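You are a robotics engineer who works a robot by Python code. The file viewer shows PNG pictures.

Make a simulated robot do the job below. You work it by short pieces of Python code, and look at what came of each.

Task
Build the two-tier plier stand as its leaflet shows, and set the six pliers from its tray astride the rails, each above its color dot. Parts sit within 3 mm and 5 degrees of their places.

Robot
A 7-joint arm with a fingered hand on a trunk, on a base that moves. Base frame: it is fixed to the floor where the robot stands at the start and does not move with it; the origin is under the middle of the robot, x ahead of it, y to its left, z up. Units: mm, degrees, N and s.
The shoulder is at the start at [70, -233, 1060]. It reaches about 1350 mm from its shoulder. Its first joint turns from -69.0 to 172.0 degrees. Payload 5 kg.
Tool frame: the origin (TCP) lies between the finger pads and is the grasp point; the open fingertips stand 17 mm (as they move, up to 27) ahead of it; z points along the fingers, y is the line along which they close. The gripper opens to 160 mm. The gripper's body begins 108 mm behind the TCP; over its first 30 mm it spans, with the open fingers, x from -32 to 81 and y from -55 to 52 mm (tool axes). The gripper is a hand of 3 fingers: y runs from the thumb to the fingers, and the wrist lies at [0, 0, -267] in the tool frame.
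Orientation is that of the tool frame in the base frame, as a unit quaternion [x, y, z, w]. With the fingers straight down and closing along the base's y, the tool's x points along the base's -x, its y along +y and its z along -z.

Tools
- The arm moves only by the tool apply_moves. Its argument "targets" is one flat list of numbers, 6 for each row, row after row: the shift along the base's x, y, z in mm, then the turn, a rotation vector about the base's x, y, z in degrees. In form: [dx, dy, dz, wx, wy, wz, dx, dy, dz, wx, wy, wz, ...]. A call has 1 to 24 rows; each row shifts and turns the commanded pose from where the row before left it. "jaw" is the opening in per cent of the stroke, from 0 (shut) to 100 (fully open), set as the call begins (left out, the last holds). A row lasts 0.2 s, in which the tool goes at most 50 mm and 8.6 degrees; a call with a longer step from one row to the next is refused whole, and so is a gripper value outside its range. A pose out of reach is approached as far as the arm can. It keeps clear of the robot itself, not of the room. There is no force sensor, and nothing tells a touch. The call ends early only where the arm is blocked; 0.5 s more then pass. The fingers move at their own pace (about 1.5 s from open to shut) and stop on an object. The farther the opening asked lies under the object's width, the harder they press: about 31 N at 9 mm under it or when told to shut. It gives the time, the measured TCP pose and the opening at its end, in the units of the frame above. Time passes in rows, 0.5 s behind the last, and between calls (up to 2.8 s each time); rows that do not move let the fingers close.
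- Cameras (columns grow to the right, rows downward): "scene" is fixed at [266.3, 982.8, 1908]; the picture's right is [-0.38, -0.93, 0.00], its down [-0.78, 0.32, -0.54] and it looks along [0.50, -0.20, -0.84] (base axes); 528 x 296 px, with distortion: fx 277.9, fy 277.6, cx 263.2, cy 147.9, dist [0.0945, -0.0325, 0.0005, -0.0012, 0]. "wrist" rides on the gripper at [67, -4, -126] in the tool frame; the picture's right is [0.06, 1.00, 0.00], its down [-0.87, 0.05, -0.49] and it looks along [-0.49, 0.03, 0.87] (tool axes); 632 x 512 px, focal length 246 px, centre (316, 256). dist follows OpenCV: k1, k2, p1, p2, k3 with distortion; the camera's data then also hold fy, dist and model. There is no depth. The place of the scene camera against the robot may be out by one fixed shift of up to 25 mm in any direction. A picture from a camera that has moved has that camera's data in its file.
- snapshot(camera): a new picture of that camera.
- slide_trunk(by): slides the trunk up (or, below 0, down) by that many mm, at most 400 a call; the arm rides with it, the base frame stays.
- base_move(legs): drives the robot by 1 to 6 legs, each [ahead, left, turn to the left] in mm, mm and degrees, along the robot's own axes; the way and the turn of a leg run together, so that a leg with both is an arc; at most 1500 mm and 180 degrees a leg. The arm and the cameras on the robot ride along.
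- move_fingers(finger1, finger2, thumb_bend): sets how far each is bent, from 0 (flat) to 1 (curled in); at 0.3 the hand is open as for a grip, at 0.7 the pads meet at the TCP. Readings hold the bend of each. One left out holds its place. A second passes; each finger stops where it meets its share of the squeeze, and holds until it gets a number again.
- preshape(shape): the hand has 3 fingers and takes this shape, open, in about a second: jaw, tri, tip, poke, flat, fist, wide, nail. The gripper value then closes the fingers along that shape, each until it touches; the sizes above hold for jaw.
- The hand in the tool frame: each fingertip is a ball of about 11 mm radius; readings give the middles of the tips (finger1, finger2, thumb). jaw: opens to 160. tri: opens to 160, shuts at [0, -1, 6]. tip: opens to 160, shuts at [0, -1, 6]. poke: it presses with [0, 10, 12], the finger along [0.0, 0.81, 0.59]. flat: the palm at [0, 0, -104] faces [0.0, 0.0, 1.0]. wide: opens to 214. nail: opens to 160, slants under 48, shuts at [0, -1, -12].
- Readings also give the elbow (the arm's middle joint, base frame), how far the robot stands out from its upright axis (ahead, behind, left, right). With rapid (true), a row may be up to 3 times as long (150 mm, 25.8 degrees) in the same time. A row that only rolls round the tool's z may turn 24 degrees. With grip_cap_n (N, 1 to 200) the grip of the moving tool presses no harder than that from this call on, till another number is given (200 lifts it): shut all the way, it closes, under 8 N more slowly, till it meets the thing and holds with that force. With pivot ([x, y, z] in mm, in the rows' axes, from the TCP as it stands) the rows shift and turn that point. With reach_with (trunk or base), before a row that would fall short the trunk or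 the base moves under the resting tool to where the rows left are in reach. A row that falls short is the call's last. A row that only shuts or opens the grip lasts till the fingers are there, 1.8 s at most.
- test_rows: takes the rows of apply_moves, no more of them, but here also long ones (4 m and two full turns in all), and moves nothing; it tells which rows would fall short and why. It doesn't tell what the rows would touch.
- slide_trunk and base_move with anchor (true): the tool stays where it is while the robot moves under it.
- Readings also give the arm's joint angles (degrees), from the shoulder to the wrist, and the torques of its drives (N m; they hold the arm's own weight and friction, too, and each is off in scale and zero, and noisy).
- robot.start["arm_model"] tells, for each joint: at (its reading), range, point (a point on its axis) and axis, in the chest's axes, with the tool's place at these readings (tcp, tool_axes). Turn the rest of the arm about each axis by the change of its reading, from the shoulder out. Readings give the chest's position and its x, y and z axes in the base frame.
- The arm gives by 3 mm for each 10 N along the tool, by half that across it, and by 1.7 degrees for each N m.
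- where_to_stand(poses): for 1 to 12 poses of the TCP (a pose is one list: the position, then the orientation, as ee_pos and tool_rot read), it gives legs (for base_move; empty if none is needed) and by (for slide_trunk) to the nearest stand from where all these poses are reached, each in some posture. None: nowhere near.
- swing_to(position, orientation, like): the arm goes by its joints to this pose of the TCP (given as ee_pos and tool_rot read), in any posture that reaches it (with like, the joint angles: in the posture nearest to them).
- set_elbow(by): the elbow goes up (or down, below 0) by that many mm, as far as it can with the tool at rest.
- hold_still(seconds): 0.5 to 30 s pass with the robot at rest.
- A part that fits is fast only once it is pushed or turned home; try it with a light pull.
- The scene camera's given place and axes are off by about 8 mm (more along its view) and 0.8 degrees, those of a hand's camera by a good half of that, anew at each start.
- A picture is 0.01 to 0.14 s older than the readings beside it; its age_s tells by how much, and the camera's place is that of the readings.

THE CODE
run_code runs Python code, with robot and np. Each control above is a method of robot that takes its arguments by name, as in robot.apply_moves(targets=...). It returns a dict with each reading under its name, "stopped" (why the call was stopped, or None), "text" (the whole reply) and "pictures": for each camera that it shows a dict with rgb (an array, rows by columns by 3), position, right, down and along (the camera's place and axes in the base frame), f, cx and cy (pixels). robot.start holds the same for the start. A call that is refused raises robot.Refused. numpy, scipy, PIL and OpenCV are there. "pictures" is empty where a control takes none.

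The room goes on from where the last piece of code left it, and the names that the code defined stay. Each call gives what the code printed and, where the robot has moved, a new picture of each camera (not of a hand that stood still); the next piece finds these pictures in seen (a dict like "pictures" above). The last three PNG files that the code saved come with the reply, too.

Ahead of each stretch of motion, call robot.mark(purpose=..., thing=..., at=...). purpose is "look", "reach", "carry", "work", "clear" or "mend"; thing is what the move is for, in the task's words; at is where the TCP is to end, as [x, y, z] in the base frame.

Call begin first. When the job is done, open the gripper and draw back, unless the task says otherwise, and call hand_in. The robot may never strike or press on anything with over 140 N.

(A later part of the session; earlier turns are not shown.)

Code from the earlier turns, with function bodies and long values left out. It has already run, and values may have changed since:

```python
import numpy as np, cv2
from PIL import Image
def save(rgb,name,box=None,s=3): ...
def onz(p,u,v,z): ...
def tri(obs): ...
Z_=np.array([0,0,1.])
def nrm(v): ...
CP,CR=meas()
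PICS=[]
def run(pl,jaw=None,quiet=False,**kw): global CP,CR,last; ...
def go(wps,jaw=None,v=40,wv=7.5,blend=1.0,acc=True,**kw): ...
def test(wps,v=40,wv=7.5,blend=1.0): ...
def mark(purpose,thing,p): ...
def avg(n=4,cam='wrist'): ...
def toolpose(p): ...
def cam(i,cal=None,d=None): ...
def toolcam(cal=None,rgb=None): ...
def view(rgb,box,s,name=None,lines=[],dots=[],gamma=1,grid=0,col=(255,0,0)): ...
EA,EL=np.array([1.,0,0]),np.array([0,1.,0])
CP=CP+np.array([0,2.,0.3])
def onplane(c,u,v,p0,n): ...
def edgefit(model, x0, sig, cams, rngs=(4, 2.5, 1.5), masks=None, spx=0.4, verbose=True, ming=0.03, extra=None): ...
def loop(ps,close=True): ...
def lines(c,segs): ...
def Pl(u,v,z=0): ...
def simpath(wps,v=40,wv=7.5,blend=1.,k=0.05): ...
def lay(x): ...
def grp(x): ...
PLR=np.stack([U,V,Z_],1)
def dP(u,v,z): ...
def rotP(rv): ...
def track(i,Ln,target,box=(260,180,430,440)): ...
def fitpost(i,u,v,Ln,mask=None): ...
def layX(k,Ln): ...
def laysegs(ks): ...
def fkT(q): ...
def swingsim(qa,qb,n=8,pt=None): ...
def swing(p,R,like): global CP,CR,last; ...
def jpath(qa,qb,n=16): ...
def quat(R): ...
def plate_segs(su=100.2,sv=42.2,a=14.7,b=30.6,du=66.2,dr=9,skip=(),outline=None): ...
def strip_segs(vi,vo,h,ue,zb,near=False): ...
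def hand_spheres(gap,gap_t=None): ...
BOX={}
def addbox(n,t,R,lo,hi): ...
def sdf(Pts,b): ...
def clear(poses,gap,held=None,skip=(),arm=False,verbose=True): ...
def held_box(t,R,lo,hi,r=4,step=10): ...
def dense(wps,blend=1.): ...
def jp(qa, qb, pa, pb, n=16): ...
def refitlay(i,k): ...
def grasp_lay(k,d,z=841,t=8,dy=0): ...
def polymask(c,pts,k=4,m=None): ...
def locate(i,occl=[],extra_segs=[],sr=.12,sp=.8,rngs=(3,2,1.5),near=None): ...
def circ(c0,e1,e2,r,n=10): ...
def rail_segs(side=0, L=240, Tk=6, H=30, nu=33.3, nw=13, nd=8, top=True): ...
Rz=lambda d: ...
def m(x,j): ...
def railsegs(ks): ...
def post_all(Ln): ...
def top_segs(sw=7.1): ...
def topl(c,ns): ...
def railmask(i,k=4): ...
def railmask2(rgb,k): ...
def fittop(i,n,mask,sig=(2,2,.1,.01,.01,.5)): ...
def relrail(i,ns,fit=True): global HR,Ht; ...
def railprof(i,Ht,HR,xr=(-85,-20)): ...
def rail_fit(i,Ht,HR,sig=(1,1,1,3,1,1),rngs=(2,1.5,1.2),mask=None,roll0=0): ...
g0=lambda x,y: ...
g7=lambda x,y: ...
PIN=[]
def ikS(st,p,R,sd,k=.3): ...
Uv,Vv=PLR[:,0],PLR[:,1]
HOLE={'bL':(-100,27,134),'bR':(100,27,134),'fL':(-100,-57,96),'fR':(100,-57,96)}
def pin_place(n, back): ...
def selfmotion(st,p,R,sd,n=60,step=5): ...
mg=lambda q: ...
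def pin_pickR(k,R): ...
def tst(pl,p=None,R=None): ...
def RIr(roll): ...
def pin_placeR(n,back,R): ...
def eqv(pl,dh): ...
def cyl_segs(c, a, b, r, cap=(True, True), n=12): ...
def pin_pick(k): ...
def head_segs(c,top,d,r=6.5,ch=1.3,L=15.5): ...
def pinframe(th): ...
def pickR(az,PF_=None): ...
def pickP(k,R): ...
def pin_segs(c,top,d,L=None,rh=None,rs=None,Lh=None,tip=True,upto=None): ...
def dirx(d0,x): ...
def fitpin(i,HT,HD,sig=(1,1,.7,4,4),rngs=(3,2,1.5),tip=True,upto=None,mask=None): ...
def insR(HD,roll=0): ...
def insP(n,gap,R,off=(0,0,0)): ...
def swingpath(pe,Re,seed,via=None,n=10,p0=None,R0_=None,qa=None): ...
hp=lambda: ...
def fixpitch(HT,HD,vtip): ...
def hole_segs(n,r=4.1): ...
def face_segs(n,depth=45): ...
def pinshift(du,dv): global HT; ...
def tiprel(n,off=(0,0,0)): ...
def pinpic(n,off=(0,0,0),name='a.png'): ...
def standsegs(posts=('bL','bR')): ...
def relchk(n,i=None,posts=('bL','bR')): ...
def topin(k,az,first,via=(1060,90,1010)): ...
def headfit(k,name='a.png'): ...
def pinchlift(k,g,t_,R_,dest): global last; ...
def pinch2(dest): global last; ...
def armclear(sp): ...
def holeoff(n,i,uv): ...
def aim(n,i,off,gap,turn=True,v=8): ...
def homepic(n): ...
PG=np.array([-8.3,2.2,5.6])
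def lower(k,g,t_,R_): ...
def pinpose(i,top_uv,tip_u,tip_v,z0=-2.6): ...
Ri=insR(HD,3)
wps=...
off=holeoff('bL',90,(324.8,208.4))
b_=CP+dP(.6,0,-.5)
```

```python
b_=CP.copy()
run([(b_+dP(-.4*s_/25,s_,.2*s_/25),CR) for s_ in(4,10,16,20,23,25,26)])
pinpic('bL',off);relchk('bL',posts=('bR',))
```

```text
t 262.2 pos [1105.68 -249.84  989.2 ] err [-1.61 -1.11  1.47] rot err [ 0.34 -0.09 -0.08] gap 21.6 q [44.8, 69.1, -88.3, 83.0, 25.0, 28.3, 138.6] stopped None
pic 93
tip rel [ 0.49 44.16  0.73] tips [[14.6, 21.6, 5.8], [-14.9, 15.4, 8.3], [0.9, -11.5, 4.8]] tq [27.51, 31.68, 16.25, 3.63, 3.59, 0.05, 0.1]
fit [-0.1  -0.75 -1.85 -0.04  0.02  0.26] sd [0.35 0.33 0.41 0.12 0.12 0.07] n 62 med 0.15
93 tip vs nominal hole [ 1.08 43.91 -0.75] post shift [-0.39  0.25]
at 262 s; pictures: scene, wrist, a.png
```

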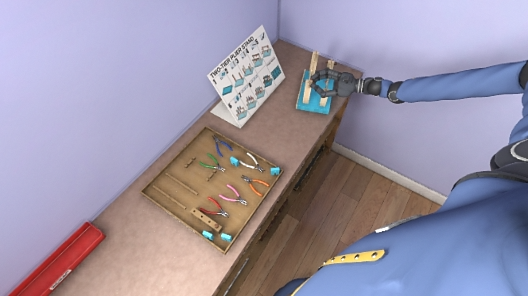

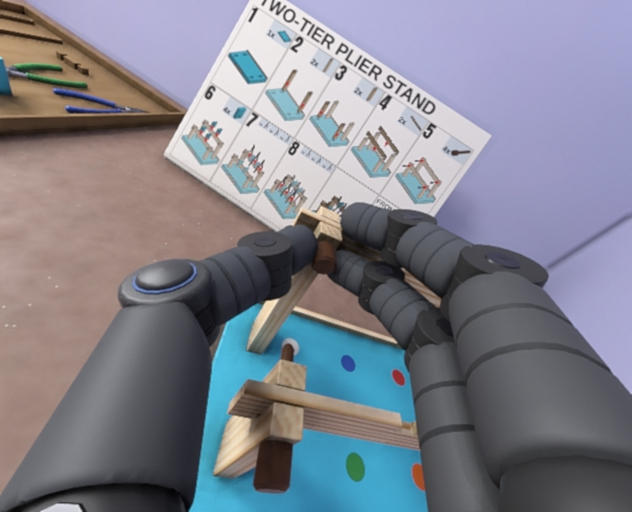

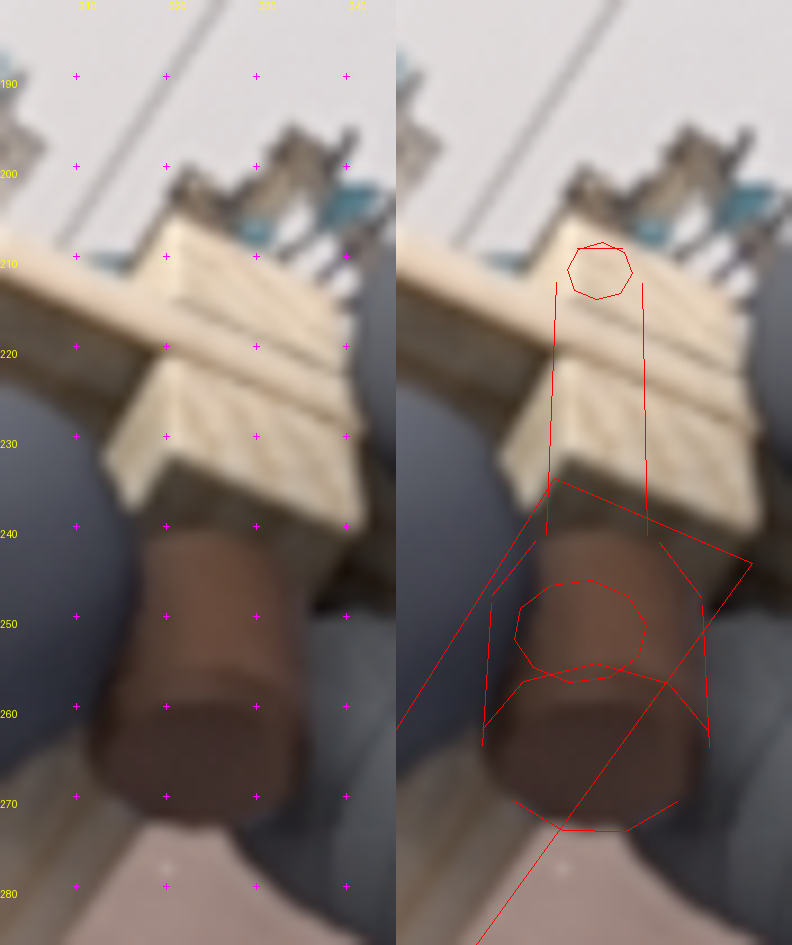

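```python
b_=CP.copy()
run([(b_+dP(-.3,1.4,0),CR),(b_+dP(-.5,2.6,0),CR)]);pinpic('bL',off);relchk('bL',posts=('bR',))
```

```text
t 262.9 pos [1107.47 -249.37  989.3 ] err [-2.11 -1.99  1.57] rot err [ 0.18 -0.07 -0.08] gap 21.4 q [44.8, 68.9, -88.3, 83.0, 24.9, 28.1, 138.5] stopped None
pic 94
tip rel [ 0.66 46.    0.78] tips [[14.6, 21.6, 5.8], [-14.9, 15.4, 8.3], [0.9, -11.5, 4.8]] tq [28.1, 29.96, 15.59, 3.57, 3.41, 0.0, 0.22]
fit [ 0.2  -0.96 -2.33 -0.02 -0.17  0.2 ] sd [0.34 0.32 0.37 0.12 0.12 0.07] n 64 med 0.19
94 tip vs nominal hole [ 0.89 46.05 -1.69] post shift [-0.78  1.3 ]
at 263 s; pictures: scene, wrist, a.png
```

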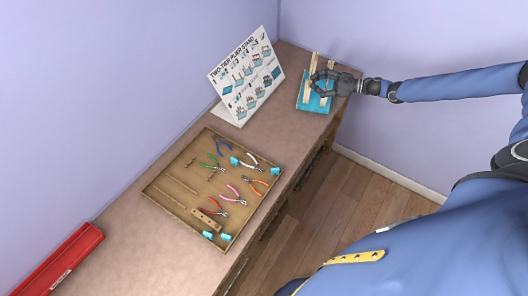

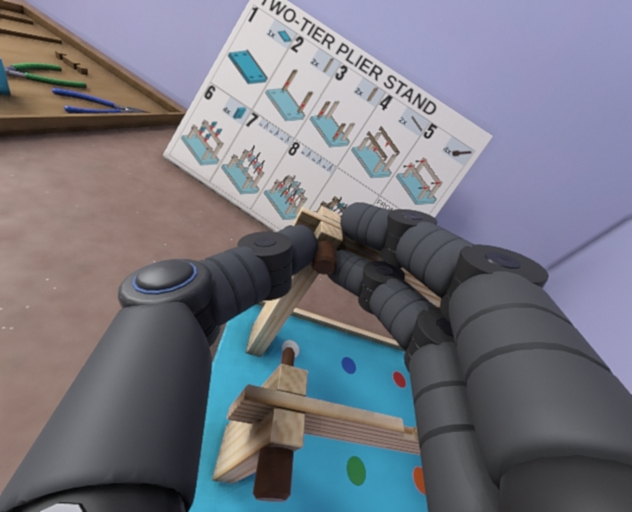

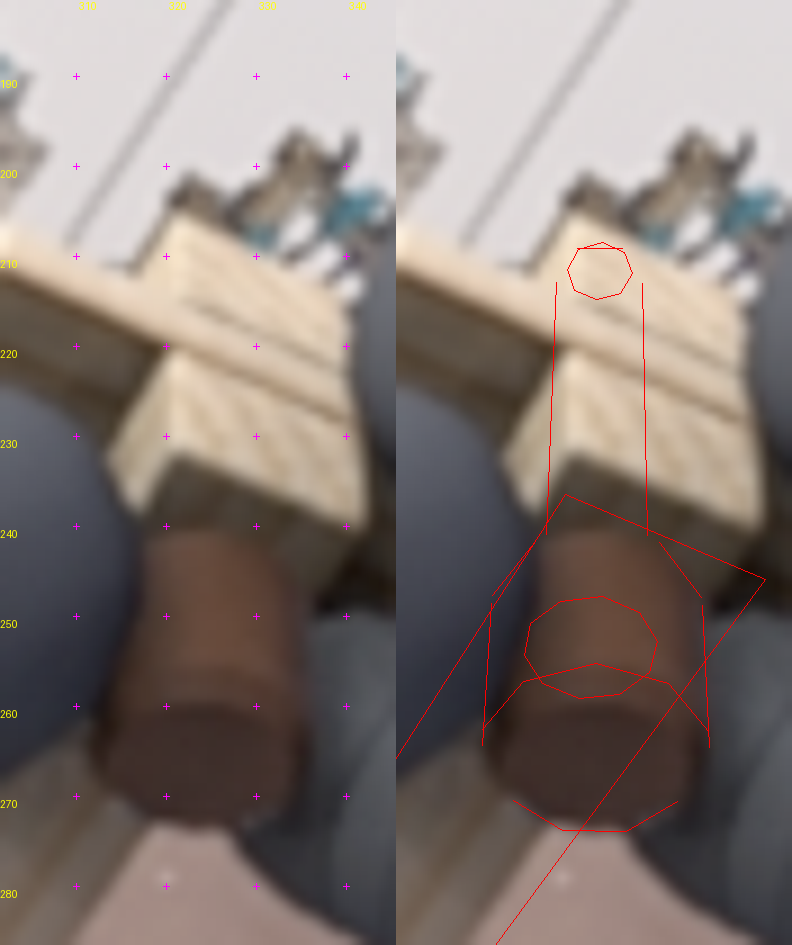

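```python
b_=CP.copy()
run([(b_+dP(0,1.5,.2),CR),(b_+dP(0,2.8,.4),CR)]);pinpic('bL',off);relchk('bL',posts=('bR',))
```

```text
t 263.6 pos [1109.94 -247.55  989.  ] err [-2.28 -1.11  0.87] rot err [ 0.2   0.08 -0.12] gap 21.4 q [44.9, 68.9, -88.2, 83.1, 24.7, 28.0, 138.5] stopped None
pic 95
tip rel [-0.2  48.92  0.34] tips [[14.6, 21.6, 5.8], [-14.9, 15.4, 8.3], [0.9, -11.5, 4.8]] tq [28.94, 30.44, 16.64, 4.86, 3.8, 0.16, 0.25]
fit [-0.67 -0.84 -1.92 -0.09 -0.01  0.12] sd [0.4  0.32 0.35 0.12 0.13 0.08] n 64 med 0.2
95 tip vs nominal hole [ 1.15 48.37 -1.2 ] post shift [-0.45  2.49]
at 264 s; pictures: scene, wrist, a.png
```

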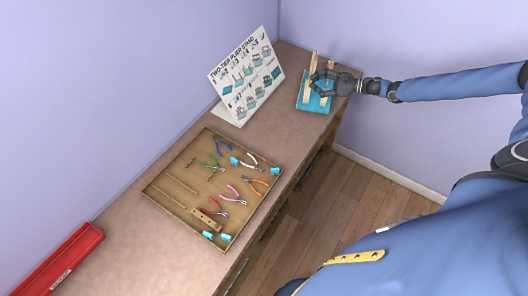

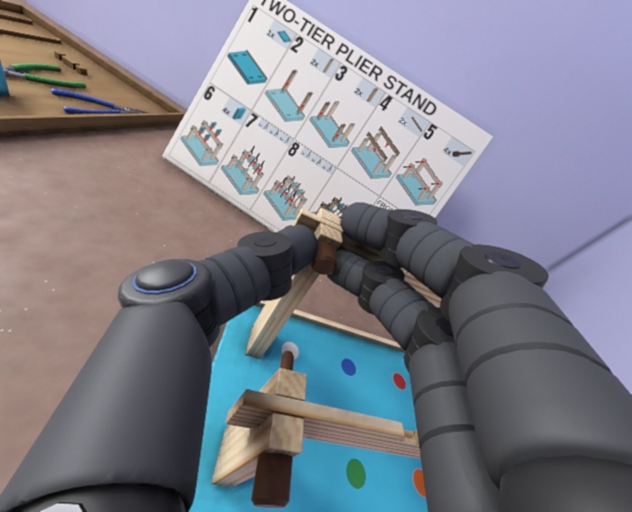

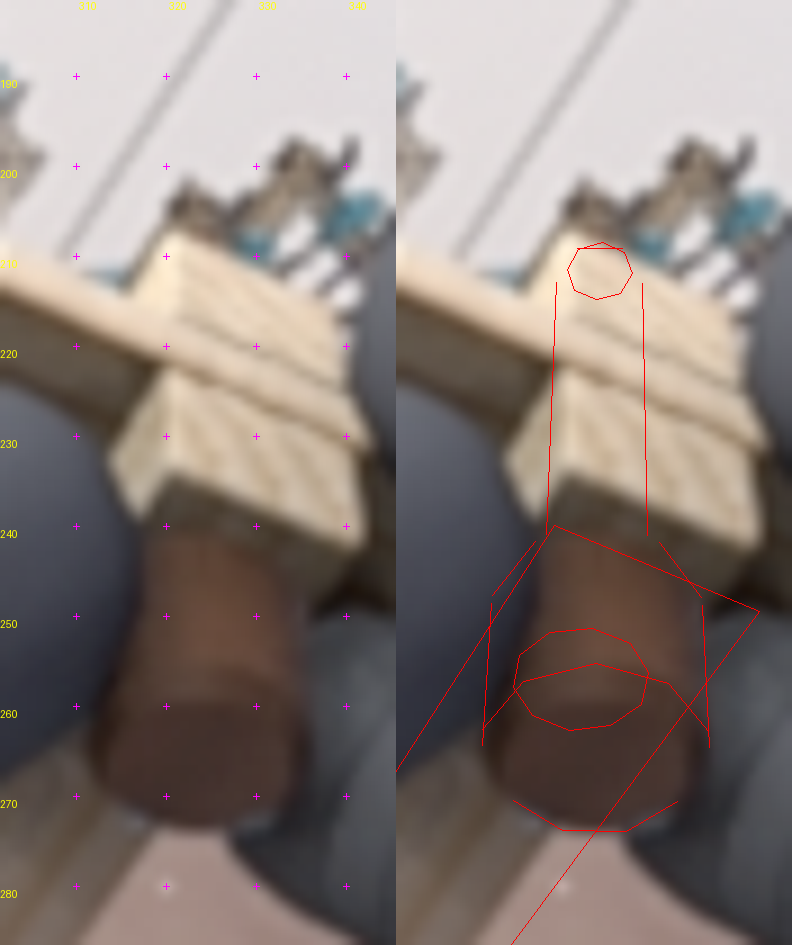

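```python
mark('clear','the pin',CP-Vv*35+Z_*15)
run([(CP-Vv*1.5,CR),(CP-Vv*3,CR)]);run([(CP,CR)],jaw=14)
go([(CP-Vv*30+Z_*14,CR)],v=20)
def homepic(n,posts=('bL','bR')):
    p_=avg();relchk(n,posts=posts);c_=cam(len(PICS)-1);u,v,z=HOLE[n]
    view(c_['rgb'],(270,160,390,280),7,'b.png',gamma=.7,lines=lines(c_,face_segs(n)+pin_segs(c_,Pl(u,v-14.5,z),Vv)[:11]))
homepic('bL',('bR',))
addbox('pbL',Pl(*HOLE['bL']),PLR,(-7,-15,-7),(7,43,7))
wps,pk,Rk=topin(3,55,[(CP-Vv*20+Z_*15-Uv*15,CR)],via=(1050,90,1030))
clear(dense(wps),24);test(wps,48,8);armclear(simpath(wps,48,8))
for tp in([15,22,6],[-15,22,6],[0,-23,5]): print(pk+Rk@np.array(tp))
```

```text
t 264.1 pos [1107.41 -247.51  989.5 ] err [-1.98 -0.06  1.37] rot err [ 0.27 -0.07 -0.01] gap 21.4 q [44.8, 69.0, -88.1, 83.2, 24.8, 28.1, 138.4] stopped None
t 264.9 pos [1107.11 -249.01  988.2 ] err [-2.28 -1.55  0.07] rot err [ 0.27 -0.07 -0.01] gap 13.4 q [44.7, 69.0, -88.1, 83.1, 24.8, 28.1, 138.5] stopped None
t 266.2 pos [1080.49 -257.49 1003.5 ] err [-0.64  0.03  1.37] rot err [0.2  0.05 0.08] gap 22.1 q [43.9, 71.9, -87.6, 84.9, 25.2, 29.1, 138.8] stopped None
pic 96
fit [-0.13 -2.15 -1.05  0.14 -0.03  0.1 ] sd [0.28 0.31 0.26 0.1  0.11 0.03] n 143 med 0.13
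96 tip vs nominal hole [ 1.23 16.8  13.79] post shift [-0.02 -1.47]
qb [  83.    5. -114.  112.  -62.  -25.   23.] 0.0
clear 105 {'bL': (28.3, 0, [-15.0, 23.0, 6.0]), 'fL': (38.9, 0, [-15.0, 23.0, 6.0]), 'rB': (39.2, 0, [-15.0, 23.0, 6.0]), 'rF': (36.1, 0, [0.0, -35.0, -16.0]), 'pfL': (39.1, 0, [-15.0, 23.0, 6.0]), 'holder': (23.4, 104, [15.0, 23.0, 6.0]), 'pbL': (15.5, 0, [-15.0, 23.0, 6.0])}
27 every row is in reach
fingertips at the last pose, as now bent (base frame): [[610.0, 1016.0, 894.0], [610.0, 1045.0, 899.0], [655.0, 1030.0, 902.0]]
arm min l [-257. -307. -326. -311.] min z [1382. 1089. 1060. 1050.] margin 21.0 end [  78.    5. -113.  109.  -62.  -28.   20.    0.]
[1080.36  491.12  868.43]
[1097.05  515.41  874.  ]
[1125.    477.15  876.41]
at 266 s; pictures: scene, wrist, b.png
```

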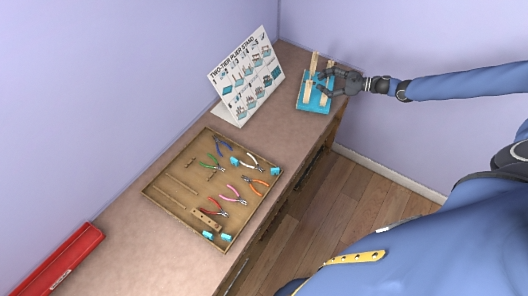

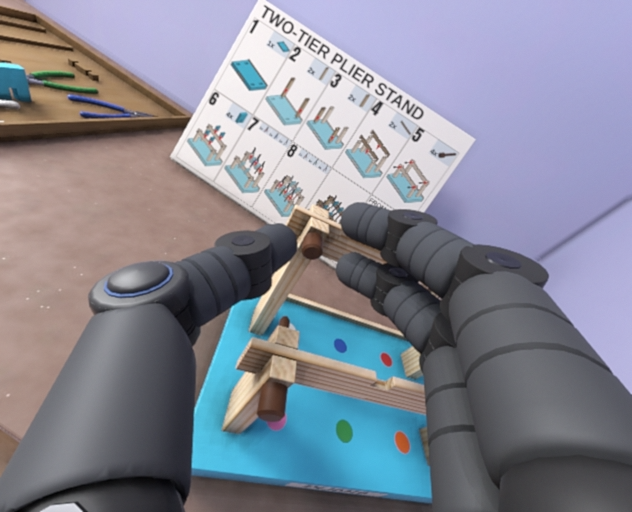

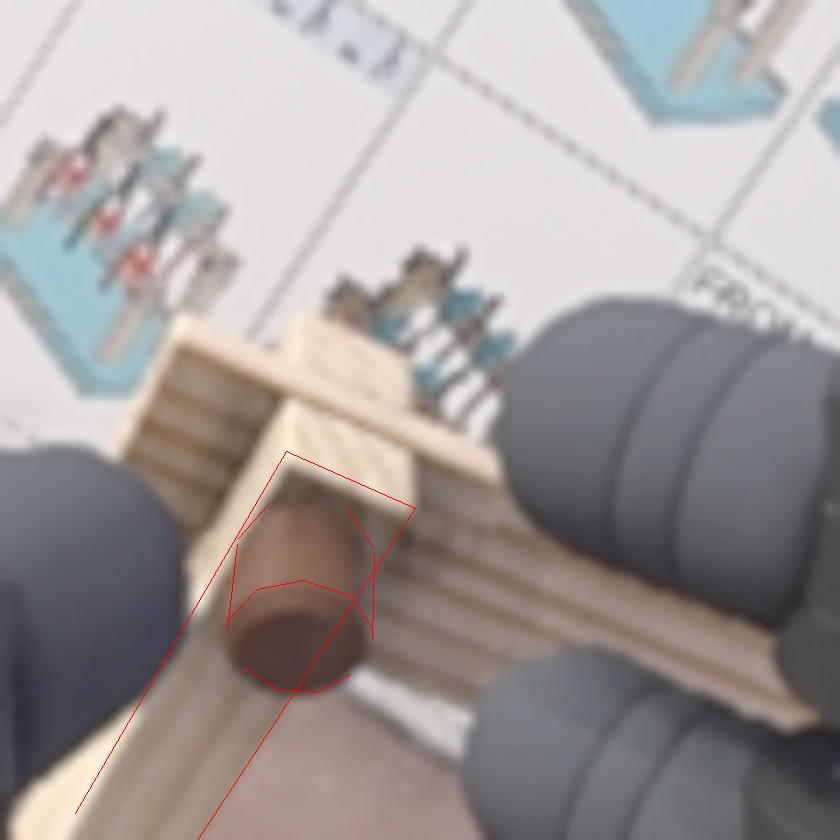

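```python
view(PICS[89]['rgb'],(330,0,430,215),4.5,'a.png',grid=10,gamma=1.5)
view(PICS[87]['rgb'],(330,0,450,215),4.5,'b.png',grid=10,gamma=1.5)
view(PICS[80]['rgb'],(340,40,420,140),8,'c.png',grid=10,gamma=1.5)
```

```text
at 266 s; pictures: a.png, b.png, c.png
```

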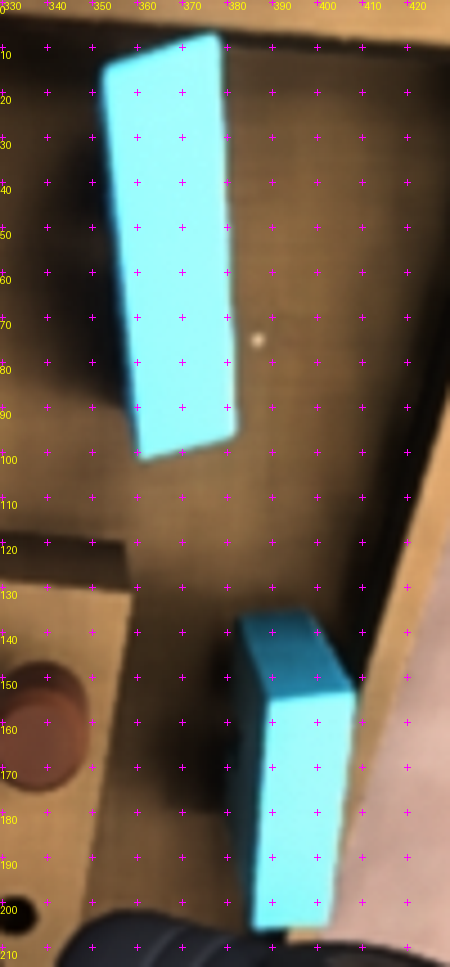

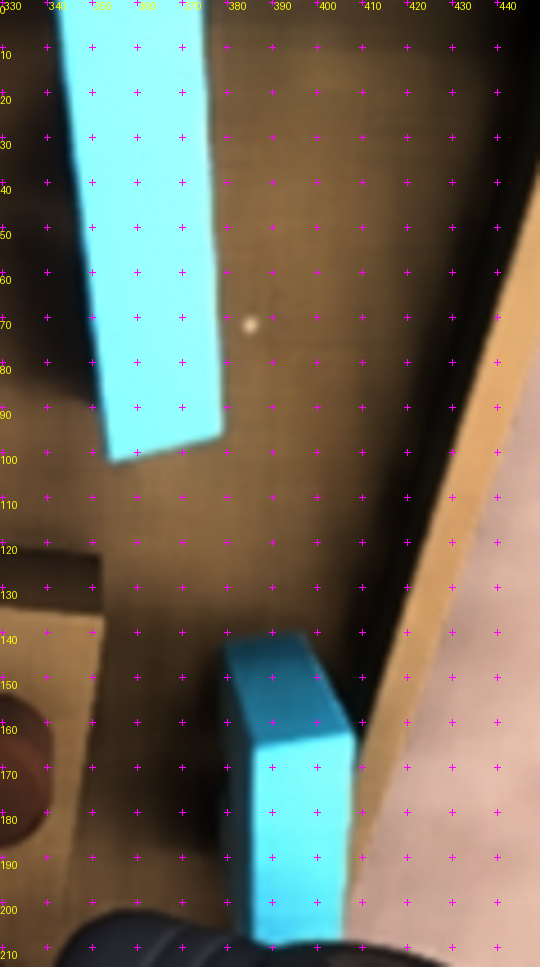

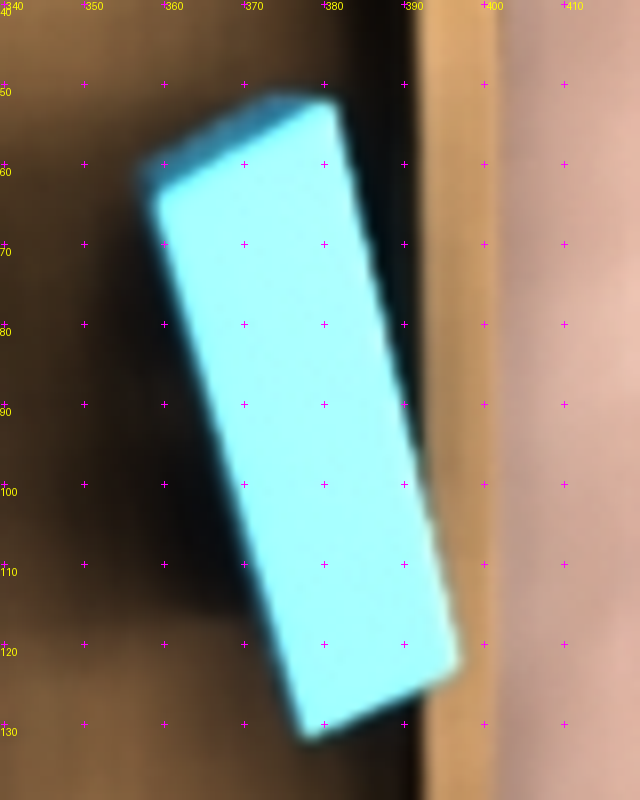

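```python
c9=cam(89);c0=cam(80)
A=np.array([onz(c9,*uv,868) for uv in[(352.6,14.8),(378,6.6),(382,96),(360.6,101.6)]]);print(A)
B=np.array([onz(c9,*uv,868) for uv in[(389.3,155.3),(408.3,153),(402.3,205),(385.8,206)]]);print(B)
B2=np.array([onz(c0,*uv,868) for uv in[(358.8,64.3),(381.3,51.8),(397,123.3),(377.4,132.3)]]);print(B2)
for a_,b_ in zip([(389.3,155.3),(408.3,153),(402.3,205),(385.8,206)],[(358.8,64.3),(381.3,51.8),(397,123.3),(377.4,132.3)]): print(tri([(c9,*a_),(c0,*b_)]))
print([onz(c9,*uv,826) for uv in[(383,137),(398,135)]])
def divbox(n,P):
    c=P.mean(0);e=nrm(P[2]+P[3]-P[0]-P[1]);R=np.stack([e,np.cross(Z_,e),Z_],1);print(n,c,np.degrees(np.arctan2(e[1],e[0])),np.linalg.norm(P[2]+P[3]-P[0]-P[1])/2,np.linalg.norm(P[1]+P[2]-P[0]-P[3])/2);addbox(n,c,R,(-18,-6,-42),(18,6,0));return c,R
DV={'d2':divbox('d2',A),'d1':divbox('d1',B)}
for az in(0,20,35,55):
    R_=pickR(az);print(az,end=' ');clear([(pickP(3,R_)+Z_*z_,R_) for z_ in(0,10,20)],22,skip=('tray','table'))
```

```text
[[1042.15  498.16  868.  ]
 [1038.94  509.51  868.  ]
 [1073.59  519.07  868.  ]
 [1076.98  507.78  868.  ]]
[[1104.75  530.6   868.  ]
 [1102.42  541.85  868.  ]
 [1138.22  547.96  868.  ]
 [1140.22  536.64  868.  ]]
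[[1105.61  529.64  868.  ]
 [1102.93  541.43  868.  ]
 [1138.25  548.86  868.  ]
 [1141.03  537.27  868.  ]]
(array([1105.29,  530.19,  867.39]), [0.6, 0.6])
(array([1102.78,  541.76,  867.32]), [0.3, 0.3])
(array([1138.81,  548.76,  866.46]), [0.4, 0.4])
(array([1141.92,  537.47,  864.69]), [0.1, 0.1])
[array([1104.61,  531.05,  826.  ]), array([1102.39,  541.82,  826.  ])]
d2 [1057.91  508.63  868.  ] 15.434702644450617 36.041612060491346 11.784844621845076
d1 [1121.41  539.26  868.  ] 9.665954821597925 36.14806664210376 11.493254347025248
0 clear 3 {'holder': (0.2, 0, [15.0, 22.0, 6.0]), 'd2': (1.2, 0, [15.0, 22.0, 6.0]), 'd1': (2.6, 0, [-15.0, 27.0, 0.0])}
20 clear 3 {'holder': (0.5, 0, [15.0, 22.0, 6.0]), 'd2': (-6.3, 0, [15.0, 22.0, 6.0]), 'd1': (1.6, 0, [-15.0, 27.0, 0.0])}
35 clear 3 {'holder': (1.6, 0, [15.0, 22.0, 6.0]), 'd2': (-5.3, 0, [15.0, 27.0, 0.0]), 'd1': (2.2, 0, [-15.0, 22.0, 6.0])}
55 clear 3 {'holder': (1.1, 0, [15.0, 22.0, 6.0]), 'd2': (2.9, 0, [15.0, 32.0, -6.0]), 'd1': (6.8, 0, [-15.0, 22.0, 6.0])}
at 266 s; pictures: none, as the robot has not moved
```

```python
wps,pk,Rk=topin(3,70,[(CP-Vv*20+Z_*15-Uv*15,CR)],via=(1050,90,1030))
clear(dense(wps),24);clear([(pk+Z_*z_,Rk) for z_ in(0,10,20)],22,skip=('tray','table'));armclear(simpath(wps,48,8.3))
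mark('reach','a pin',pk)
go(wps,v=48,wv=8.3,jaw=14)
g_p,t_,R_=headfit(3)
```

```text
qb [  81.    7. -112.  111.  -61.  -23.    5.] 0.0
clear 109 {'bL': (28.3, 0, [-15.0, 23.0, 6.0]), 'fL': (38.9, 0, [-15.0, 23.0, 6.0]), 'rB': (39.2, 0, [-15.0, 23.0, 6.0]), 'rF': (36.1, 0, [0.0, -35.0, -16.0]), 'pfL': (39.1, 0, [-15.0, 23.0, 6.0]), 'holder': (22.9, 108, [15.0, 23.0, 6.0]), 'pbL': (15.5, 0, [-15.0, 23.0, 6.0]), 'd2': (22.9, 108, [-15.0, 23.0, 6.0]), 'd1': (26.2, 108, [-15.0, 23.0, 6.0])}
clear 3 {'holder': (-0.2, 0, [15.0, 22.0, 6.0]), 'd2': (4.8, 0, [-15.0, 27.0, 0.0]), 'd1': (11.8, 0, [-15.0, 22.0, 6.0])}
arm min l [-257. -307. -326. -311.] min z [1382. 1089. 1060. 1050.] margin 23.0 end [  78.    7. -113.  109.  -60.  -25.    2.    0.]
t 272.0 pos [1096.81  420.93  961.9 ] err [ 2.4  -0.71  1.63] rot err [0.16 0.27 0.04] gap 22.2 q [81.4, 20.3, -110.5, 116.4, -53.9, -17.6, 14.2] stopped None
t 273.3 pos [1110.35  491.28  904.8 ] err [2.57 2.04 1.66] rot err [-0.13  0.13 -0.3 ] gap 22.2 q [80.7, 6.2, -115.4, 110.0, -57.4, -24.1, 4.0] stopped None
pic 97
fit [2.05 5.52] sd [0.12 0.16] n 25 med 0.79
pin in tool [-6.94  6.46 31.68]
at 273 s; pictures: scene, wrist, a.png
```

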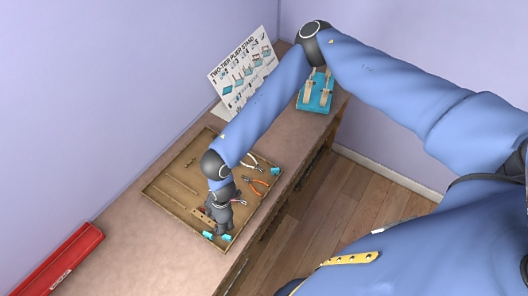

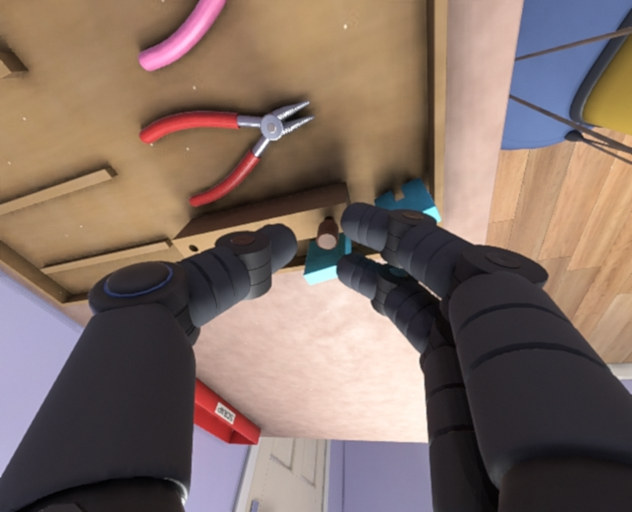

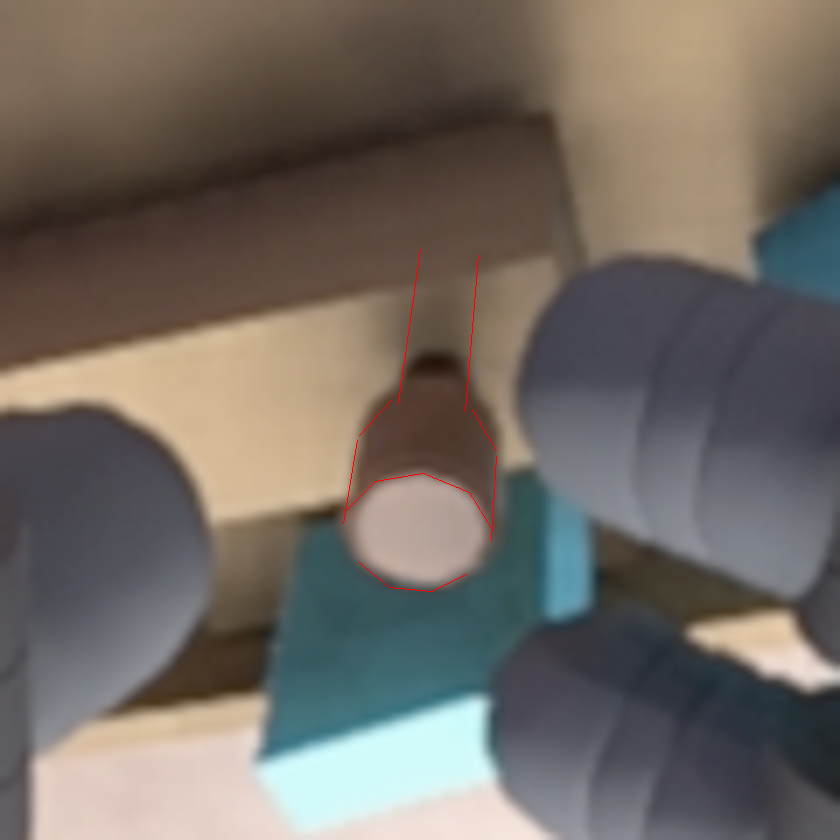

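```python
c7=cam(97)
def boxsegs(n):
    t,R,h=BOX[n];P=lambda a,b,c:t+R@(h*[a,b,c]);s_=[]
    for z in(1,-1): s_+=loop([P(-1,-1,z),P(1,-1,z),P(1,1,z),P(-1,1,z)])
    return s_+[(P(a,b,-1),P(a,b,1)) for a in(-1,1) for b in(-1,1)]
print(onz(c9,358.8,132,859),onz(c9,324,128,859),onz(c9,338,164,882))
addbox('holder',np.zeros(3),np.eye(3),(1096.5,486.5,826),(1236,511,859))
view(c7['rgb'],(270,160,450,300),6,'a.png',gamma=.7,lines=lines(c7,boxsegs('holder')+boxsegs('d1')+boxsegs('d2')),grid=10)
view(c9['rgb'],(290,100,430,240),6,'b.png',gamma=.7,lines=lines(c9,boxsegs('holder')+boxsegs('d1')+boxsegs('d2')+pin_segs(c9,PIN[3],-Z_)[:11]),grid=10)
```

```text
[1094.8   509.95  859.  ] [1094.09  487.51  859.  ] [1108.01  498.79  882.  ]
at 273 s; pictures: a.png, b.png
```

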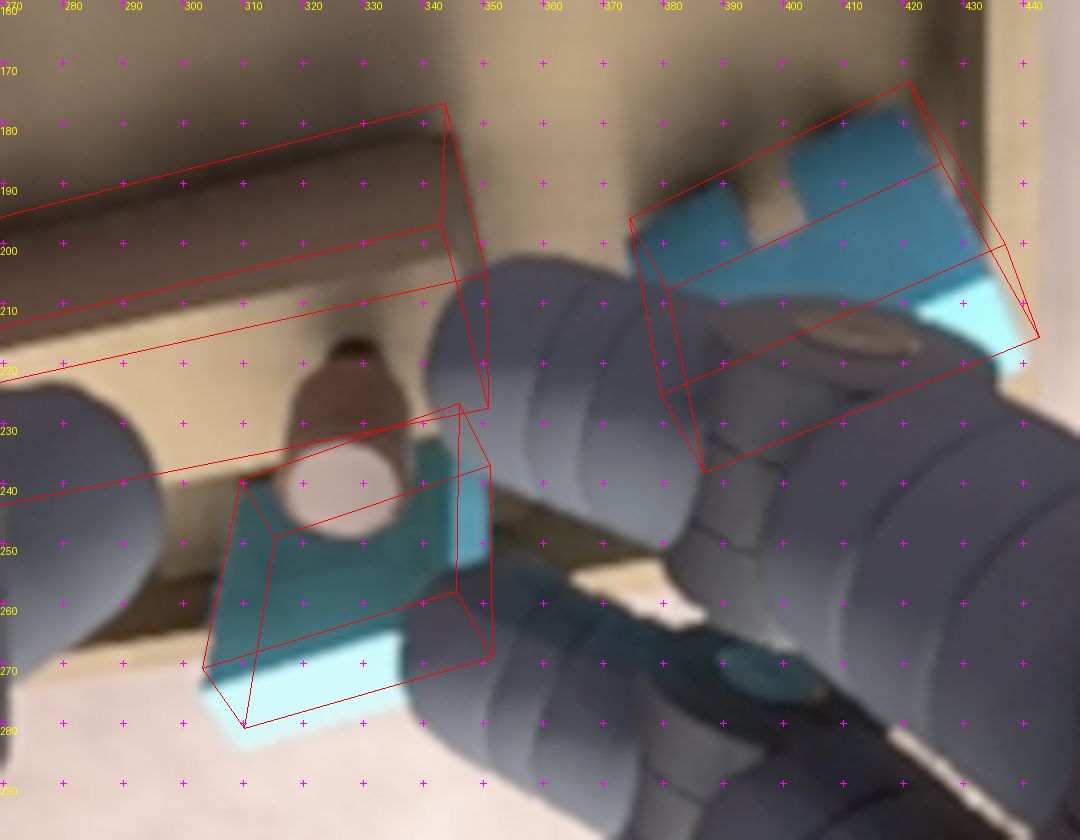

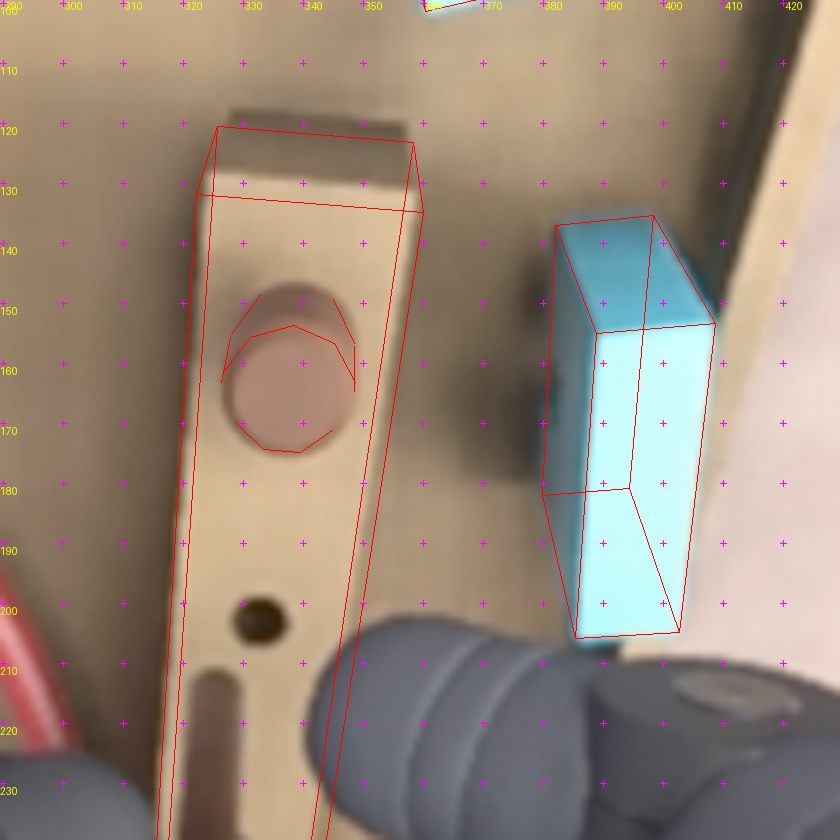

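```python
PIN[3]=onz(c7,326.3,241.3,882);print(PIN[3]);g_p=PIN[3]-Z_*7
def lower(k,g,t_,R_):
    d_=g-R_@PG-t_+(t_-CP)*.5
    go([(CP+d_*[1,1,.4],CR),(CP+d_,CR)],v=13,blend=.5)
    g2,t2,R2=headfit(k,'b.png');return (g2-t2)@R2-PG
e_p=lower(3,g_p,t_,R_);print(e_p)
```

```text
[1110.7   502.64  882.  ]
t 275.2 pos [1108.37  493.87  878.8 ] err [0.47 1.28 0.73] rot err [-0.03  0.17 -0.22] gap 22.2 q [78.7, 5.9, -116.4, 108.1, -56.0, -25.4, 2.1] stopped None
pic 98
fit [-0.28  0.63] sd [0.13 0.18] n 20 med 0.86
pin in tool [-9.59  1.13  6.06]
[-1.29 -1.07  0.46]
at 275 s; pictures: scene, wrist, b.png
```

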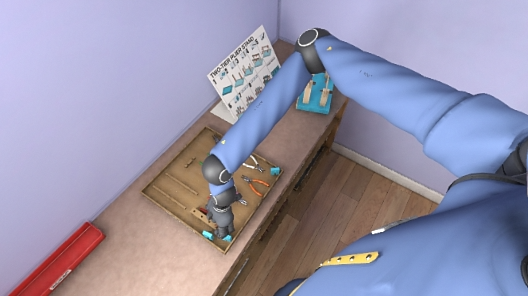

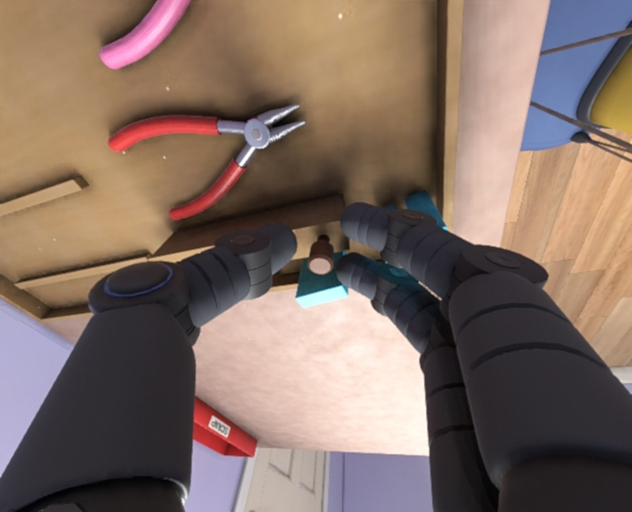

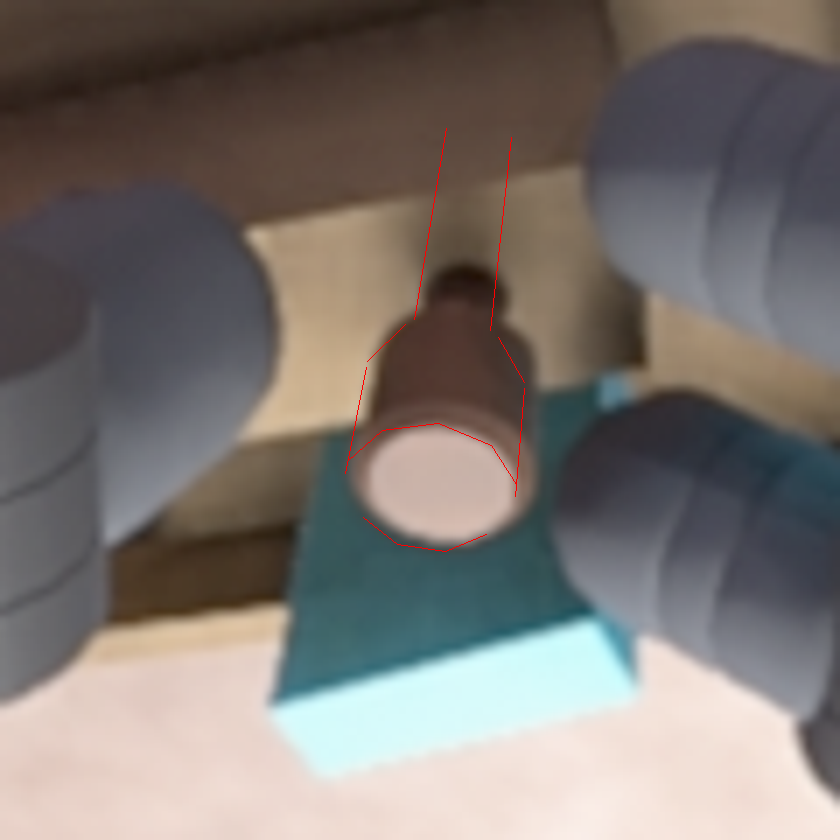

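```python
pinch2(insP('bR',-43,Ri))
```

```text
[[15.6, 22.0, 5.1], [-14.6, 16.4, 8.9], [0.2, -12.2, 5.5]]
t 278.3 pos [1107.62  492.08  932.7 ] err [-0.28 -0.51  0.63] rot err [-0.03  0.03  0.19] gap 22.2 q [82.4, 6.7, -114.1, 112.2, -59.0, -23.1, 5.6] stopped None
pic 99
[[15.6, 22.0, 5.1], [-15.0, 13.8, 7.4], [-0.2, -13.0, 7.2]]
at 278 s; pictures: scene, wrist, a.png
```

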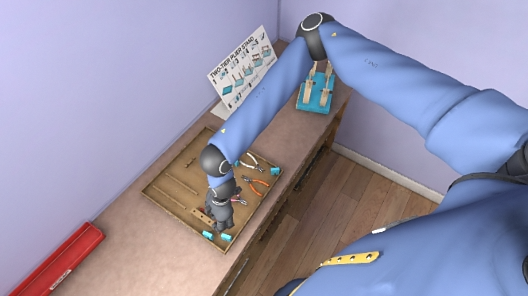

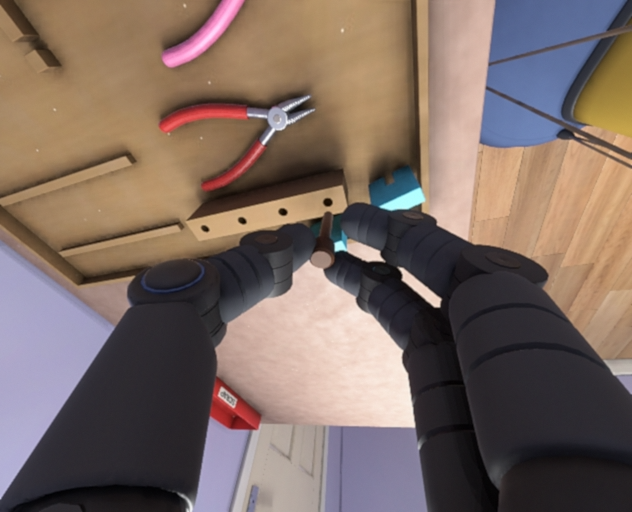

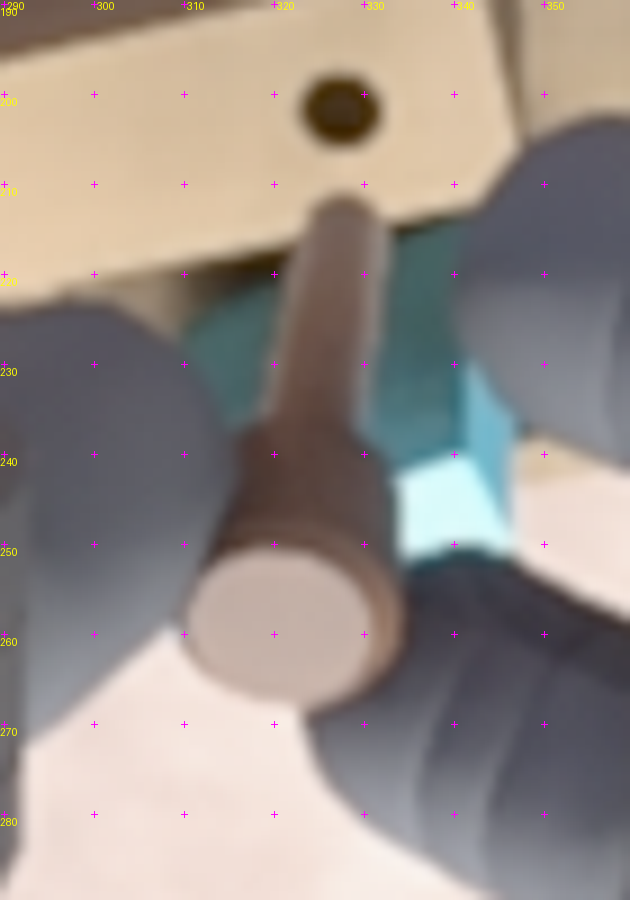

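```python
p_=avg()
ims=[view(PICS[i]['rgb'],(295,195,355,285),8,gamma=.6,grid=10) for i in(98,99,100)]
Image.fromarray(np.hstack(ims)).save('a.png')
r=robot.snapshot(camera='wrist');print(r['text'][:900])
```

```text
pic 100
taken
at 278 s; pictures: a.png
```

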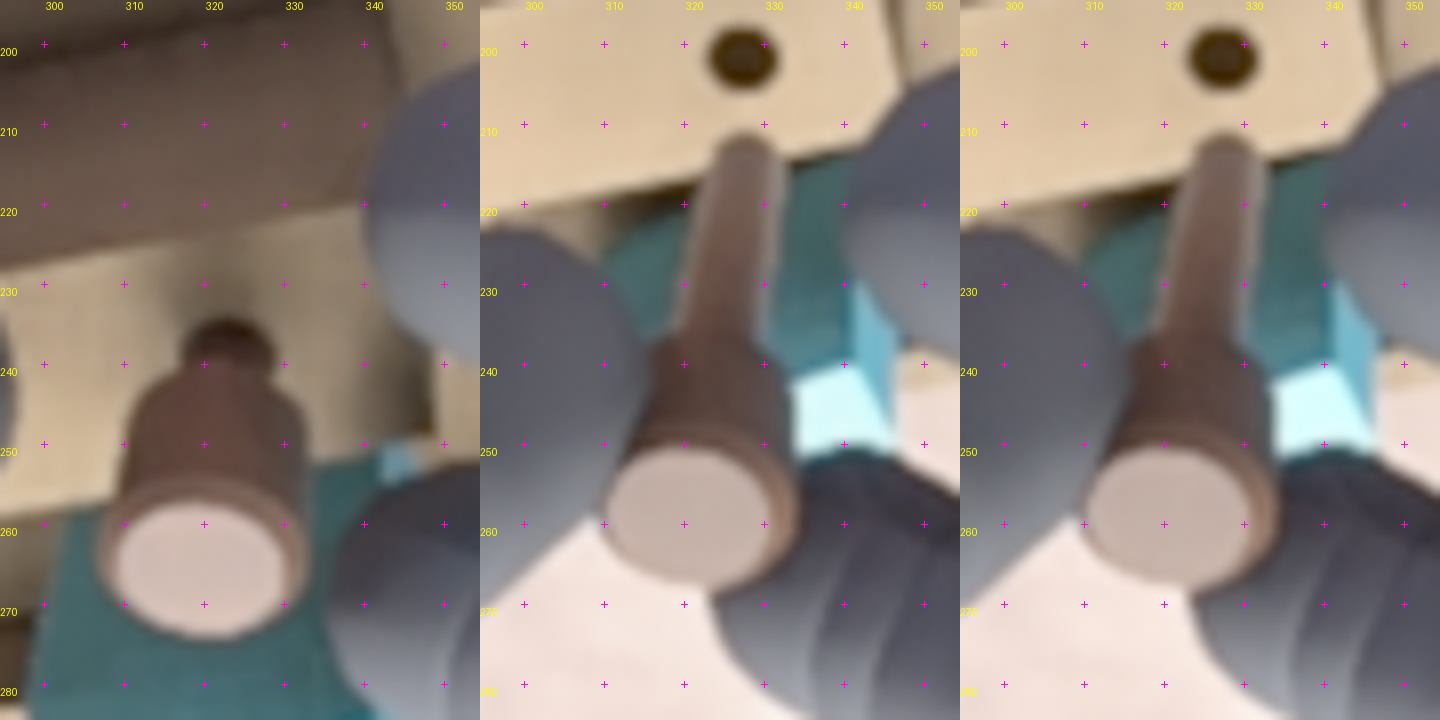

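```python
def topring(top,d,r): 
    e1=nrm(np.cross(d,[0,1,0]));return circ(top,e1,np.cross(d,e1),r,14)
tc=toolcam(rgb=PICS[98]['rgb']);a0=onplane(tc,319.7,265.7,np.array([0,0,-2.0]),Z_);d98=-Z_@toolpose(PICS[98])[1]
x=edgefit(lambda x,j:topring(a0+[x[0],x[1],0],dirx(d98,x[2:4]),x[4]),[0,0,0,0,5.6],[2,2,5,5,.5],[tc],(2,1.5,1.2));rt=x[4];print(a0,d98,dirx(d98,x[2:4]))
tc=toolcam(rgb=PICS[100]['rgb']);a1=onplane(tc,320.5,259,np.array([0,0,0.]),Z_);d1=nrm([.07,.12,1])
x=edgefit(lambda x,j:topring(a1+x[:3],dirx(d1,x[3:5]),rt)+cyl_segs(tc,a1+x[:3]+dirx(d1,x[3:5])*26,a1+x[:3]+dirx(d1,x[3:5])*54,3.4,cap=(0,0)),np.zeros(5),[3,3,3,6,6],[tc],(2,1.5,1.2))
HT=a1+x[:3];HD=dirx(d1,x[3:5]);print(HT,HD);HD=fixpitch(HT,HD,211.3);print(HD)
view(tc['rgb'],(290,190,360,290),9,'a.png',gamma=.6,lines=lines(tc,pin_segs(tc,HT,HD)+topring(HT,HD,rt)))
for roll in(8,14,20):
    R_=insR(HD,roll);print(roll,end=' ');clear([(insP('bR',g2,R_),R_) for g2 in range(40,-46,-4)],6,hp(),skip=('bR','rB'))
```

```text
fit [-0.15 -0.06 -0.65  0.14  5.65] sd [0.09 0.09 2.03 2.04 0.1 ] n 14 med 0.05
[-8.62  1.43 -2.  ] [0.18 0.09 0.98] [0.17 0.09 0.98]
fit [ 0.92 -0.2  -2.38  3.18 -0.38] sd [0.8  0.15 1.36 1.53 0.21] n 25 med 0.21
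[-4.64  1.48 -2.38] [0.12 0.11 0.99]
[0.08 0.11 0.99]
8 clear 22 {'rightwall': (16.4, 0, [0.0, 0.0, -267.0]), 'fR': (11.6, 9, [-15.0, 14.0, 6.0]), 'rF': (1.4, 21, [0.0, -64.0, -58.0]), 'pfR': (14.4, 0, [-15.0, 14.0, 6.0])}
14 clear 22 {'rightwall': (13.1, 0, [0.0, 0.0, -267.0]), 'fR': (9.9, 2, [-15.0, 14.0, 6.0]), 'rF': (7.4, 21, [0.0, -64.0, -58.0]), 'pfR': (12.8, 12, [-15.0, 14.0, 6.0])}
20 clear 22 {'rightwall': (10.0, 0, [0.0, 0.0, -267.0]), 'fR': (8.3, 1, [-15.0, 14.0, 6.0]), 'rF': (7.4, 5, [-15.0, 14.0, 6.0]), 'pfR': (11.2, 12, [-15.0, 14.0, 6.0])}
at 278 s; pictures: a.png
```

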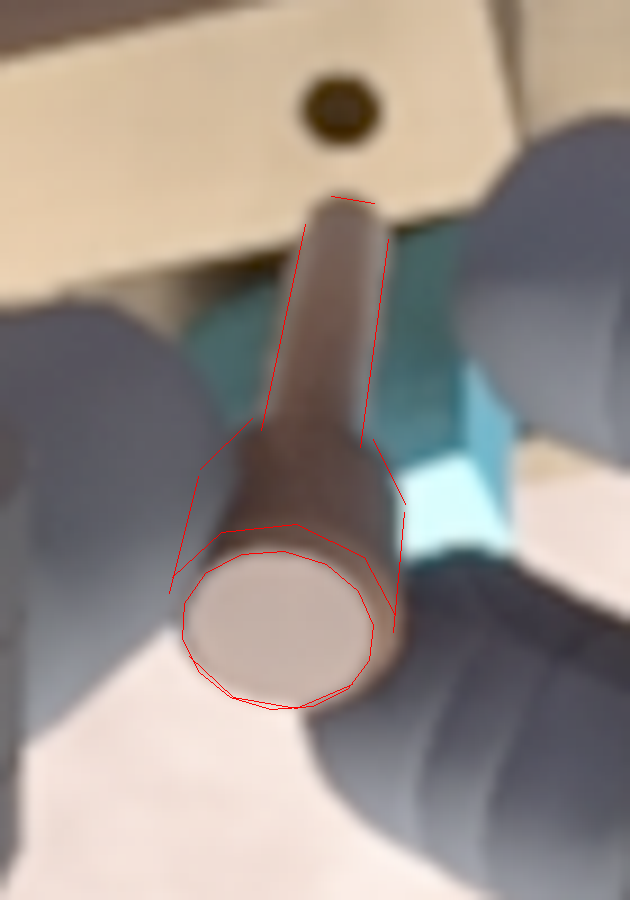

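```python
c1=cam(81);print([onz(c1,*uv,822.5).round(1) for uv in[(392,350),(386,480)]],[onplane(c1,*uv,np.array([1538,0,0]),EA).round() for uv in[(420,200),(500,113),(605,3)]]);print(BOX['rightwall'])
save(PICS[81]['rgb'],'b.png',(330,150,632,512),3)
Ri=insR(HD,16)
p1=CP+np.array([0,-25,25])
wps=[(p1,CR)]+swingpath(insP('bR',32,Ri)+Z_*28-Uv*45,Ri,[40,58,-75,50,15,50,145],via=(1010,10,1050),p0=p1)+[(insP('bR',10,Ri),Ri)]
clear(dense(wps),8,hp());test(wps,48,8.3);armclear(simpath(wps,48,8.3))
```

```text
[array([1135.9, -637.4,  822.5]), array([1011.5, -635.7,  822.5])] [array([1538., -655.,  884.]), array([1538., -650., 1090.]), array([1538., -650., 1254.])]
(array([ 800. , -697.5, 1250. ]), array([[1., 0., 0.],
       [0., 1., 0.],
       [0., 0., 1.]]), array([ 800. ,   52.5, 1250. ]))
qb [ 39.  59. -57.  47. -10.  66. 132.] 0.0
clear 120 {'rightwall': (22.1, 119, [0.0, 0.0, -267.0]), 'bR': (13.0, 119, 'held'), 'fR': (9.9, 119, [-15.0, 15.0, 6.0]), 'rB': (25.0, 119, 'held'), 'rF': (9.7, 119, [-15.0, 15.0, 6.0]), 'holder': (28.4, 0, 'held'), 'pfR': (12.7, 119, [-15.0, 15.0, 6.0]), 'd2': (37.3, 0, 'held'), 'd1': (38.3, 0, 'held')}
30 every row is in reach
fingertips at the last pose, as now bent (base frame): [[1203.0, 253.0, 1006.0], [1201.0, 253.0, 975.0], [1176.0, 268.0, 985.0]]
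arm min l [-256. -506. -573. -550.] min z [1269. 1062. 1015. 1009.] margin 21.0 end [ 48.  48. -69.  23.  -1.  78. 140.   0.]
at 278 s; pictures: scene, wrist, b.png
```

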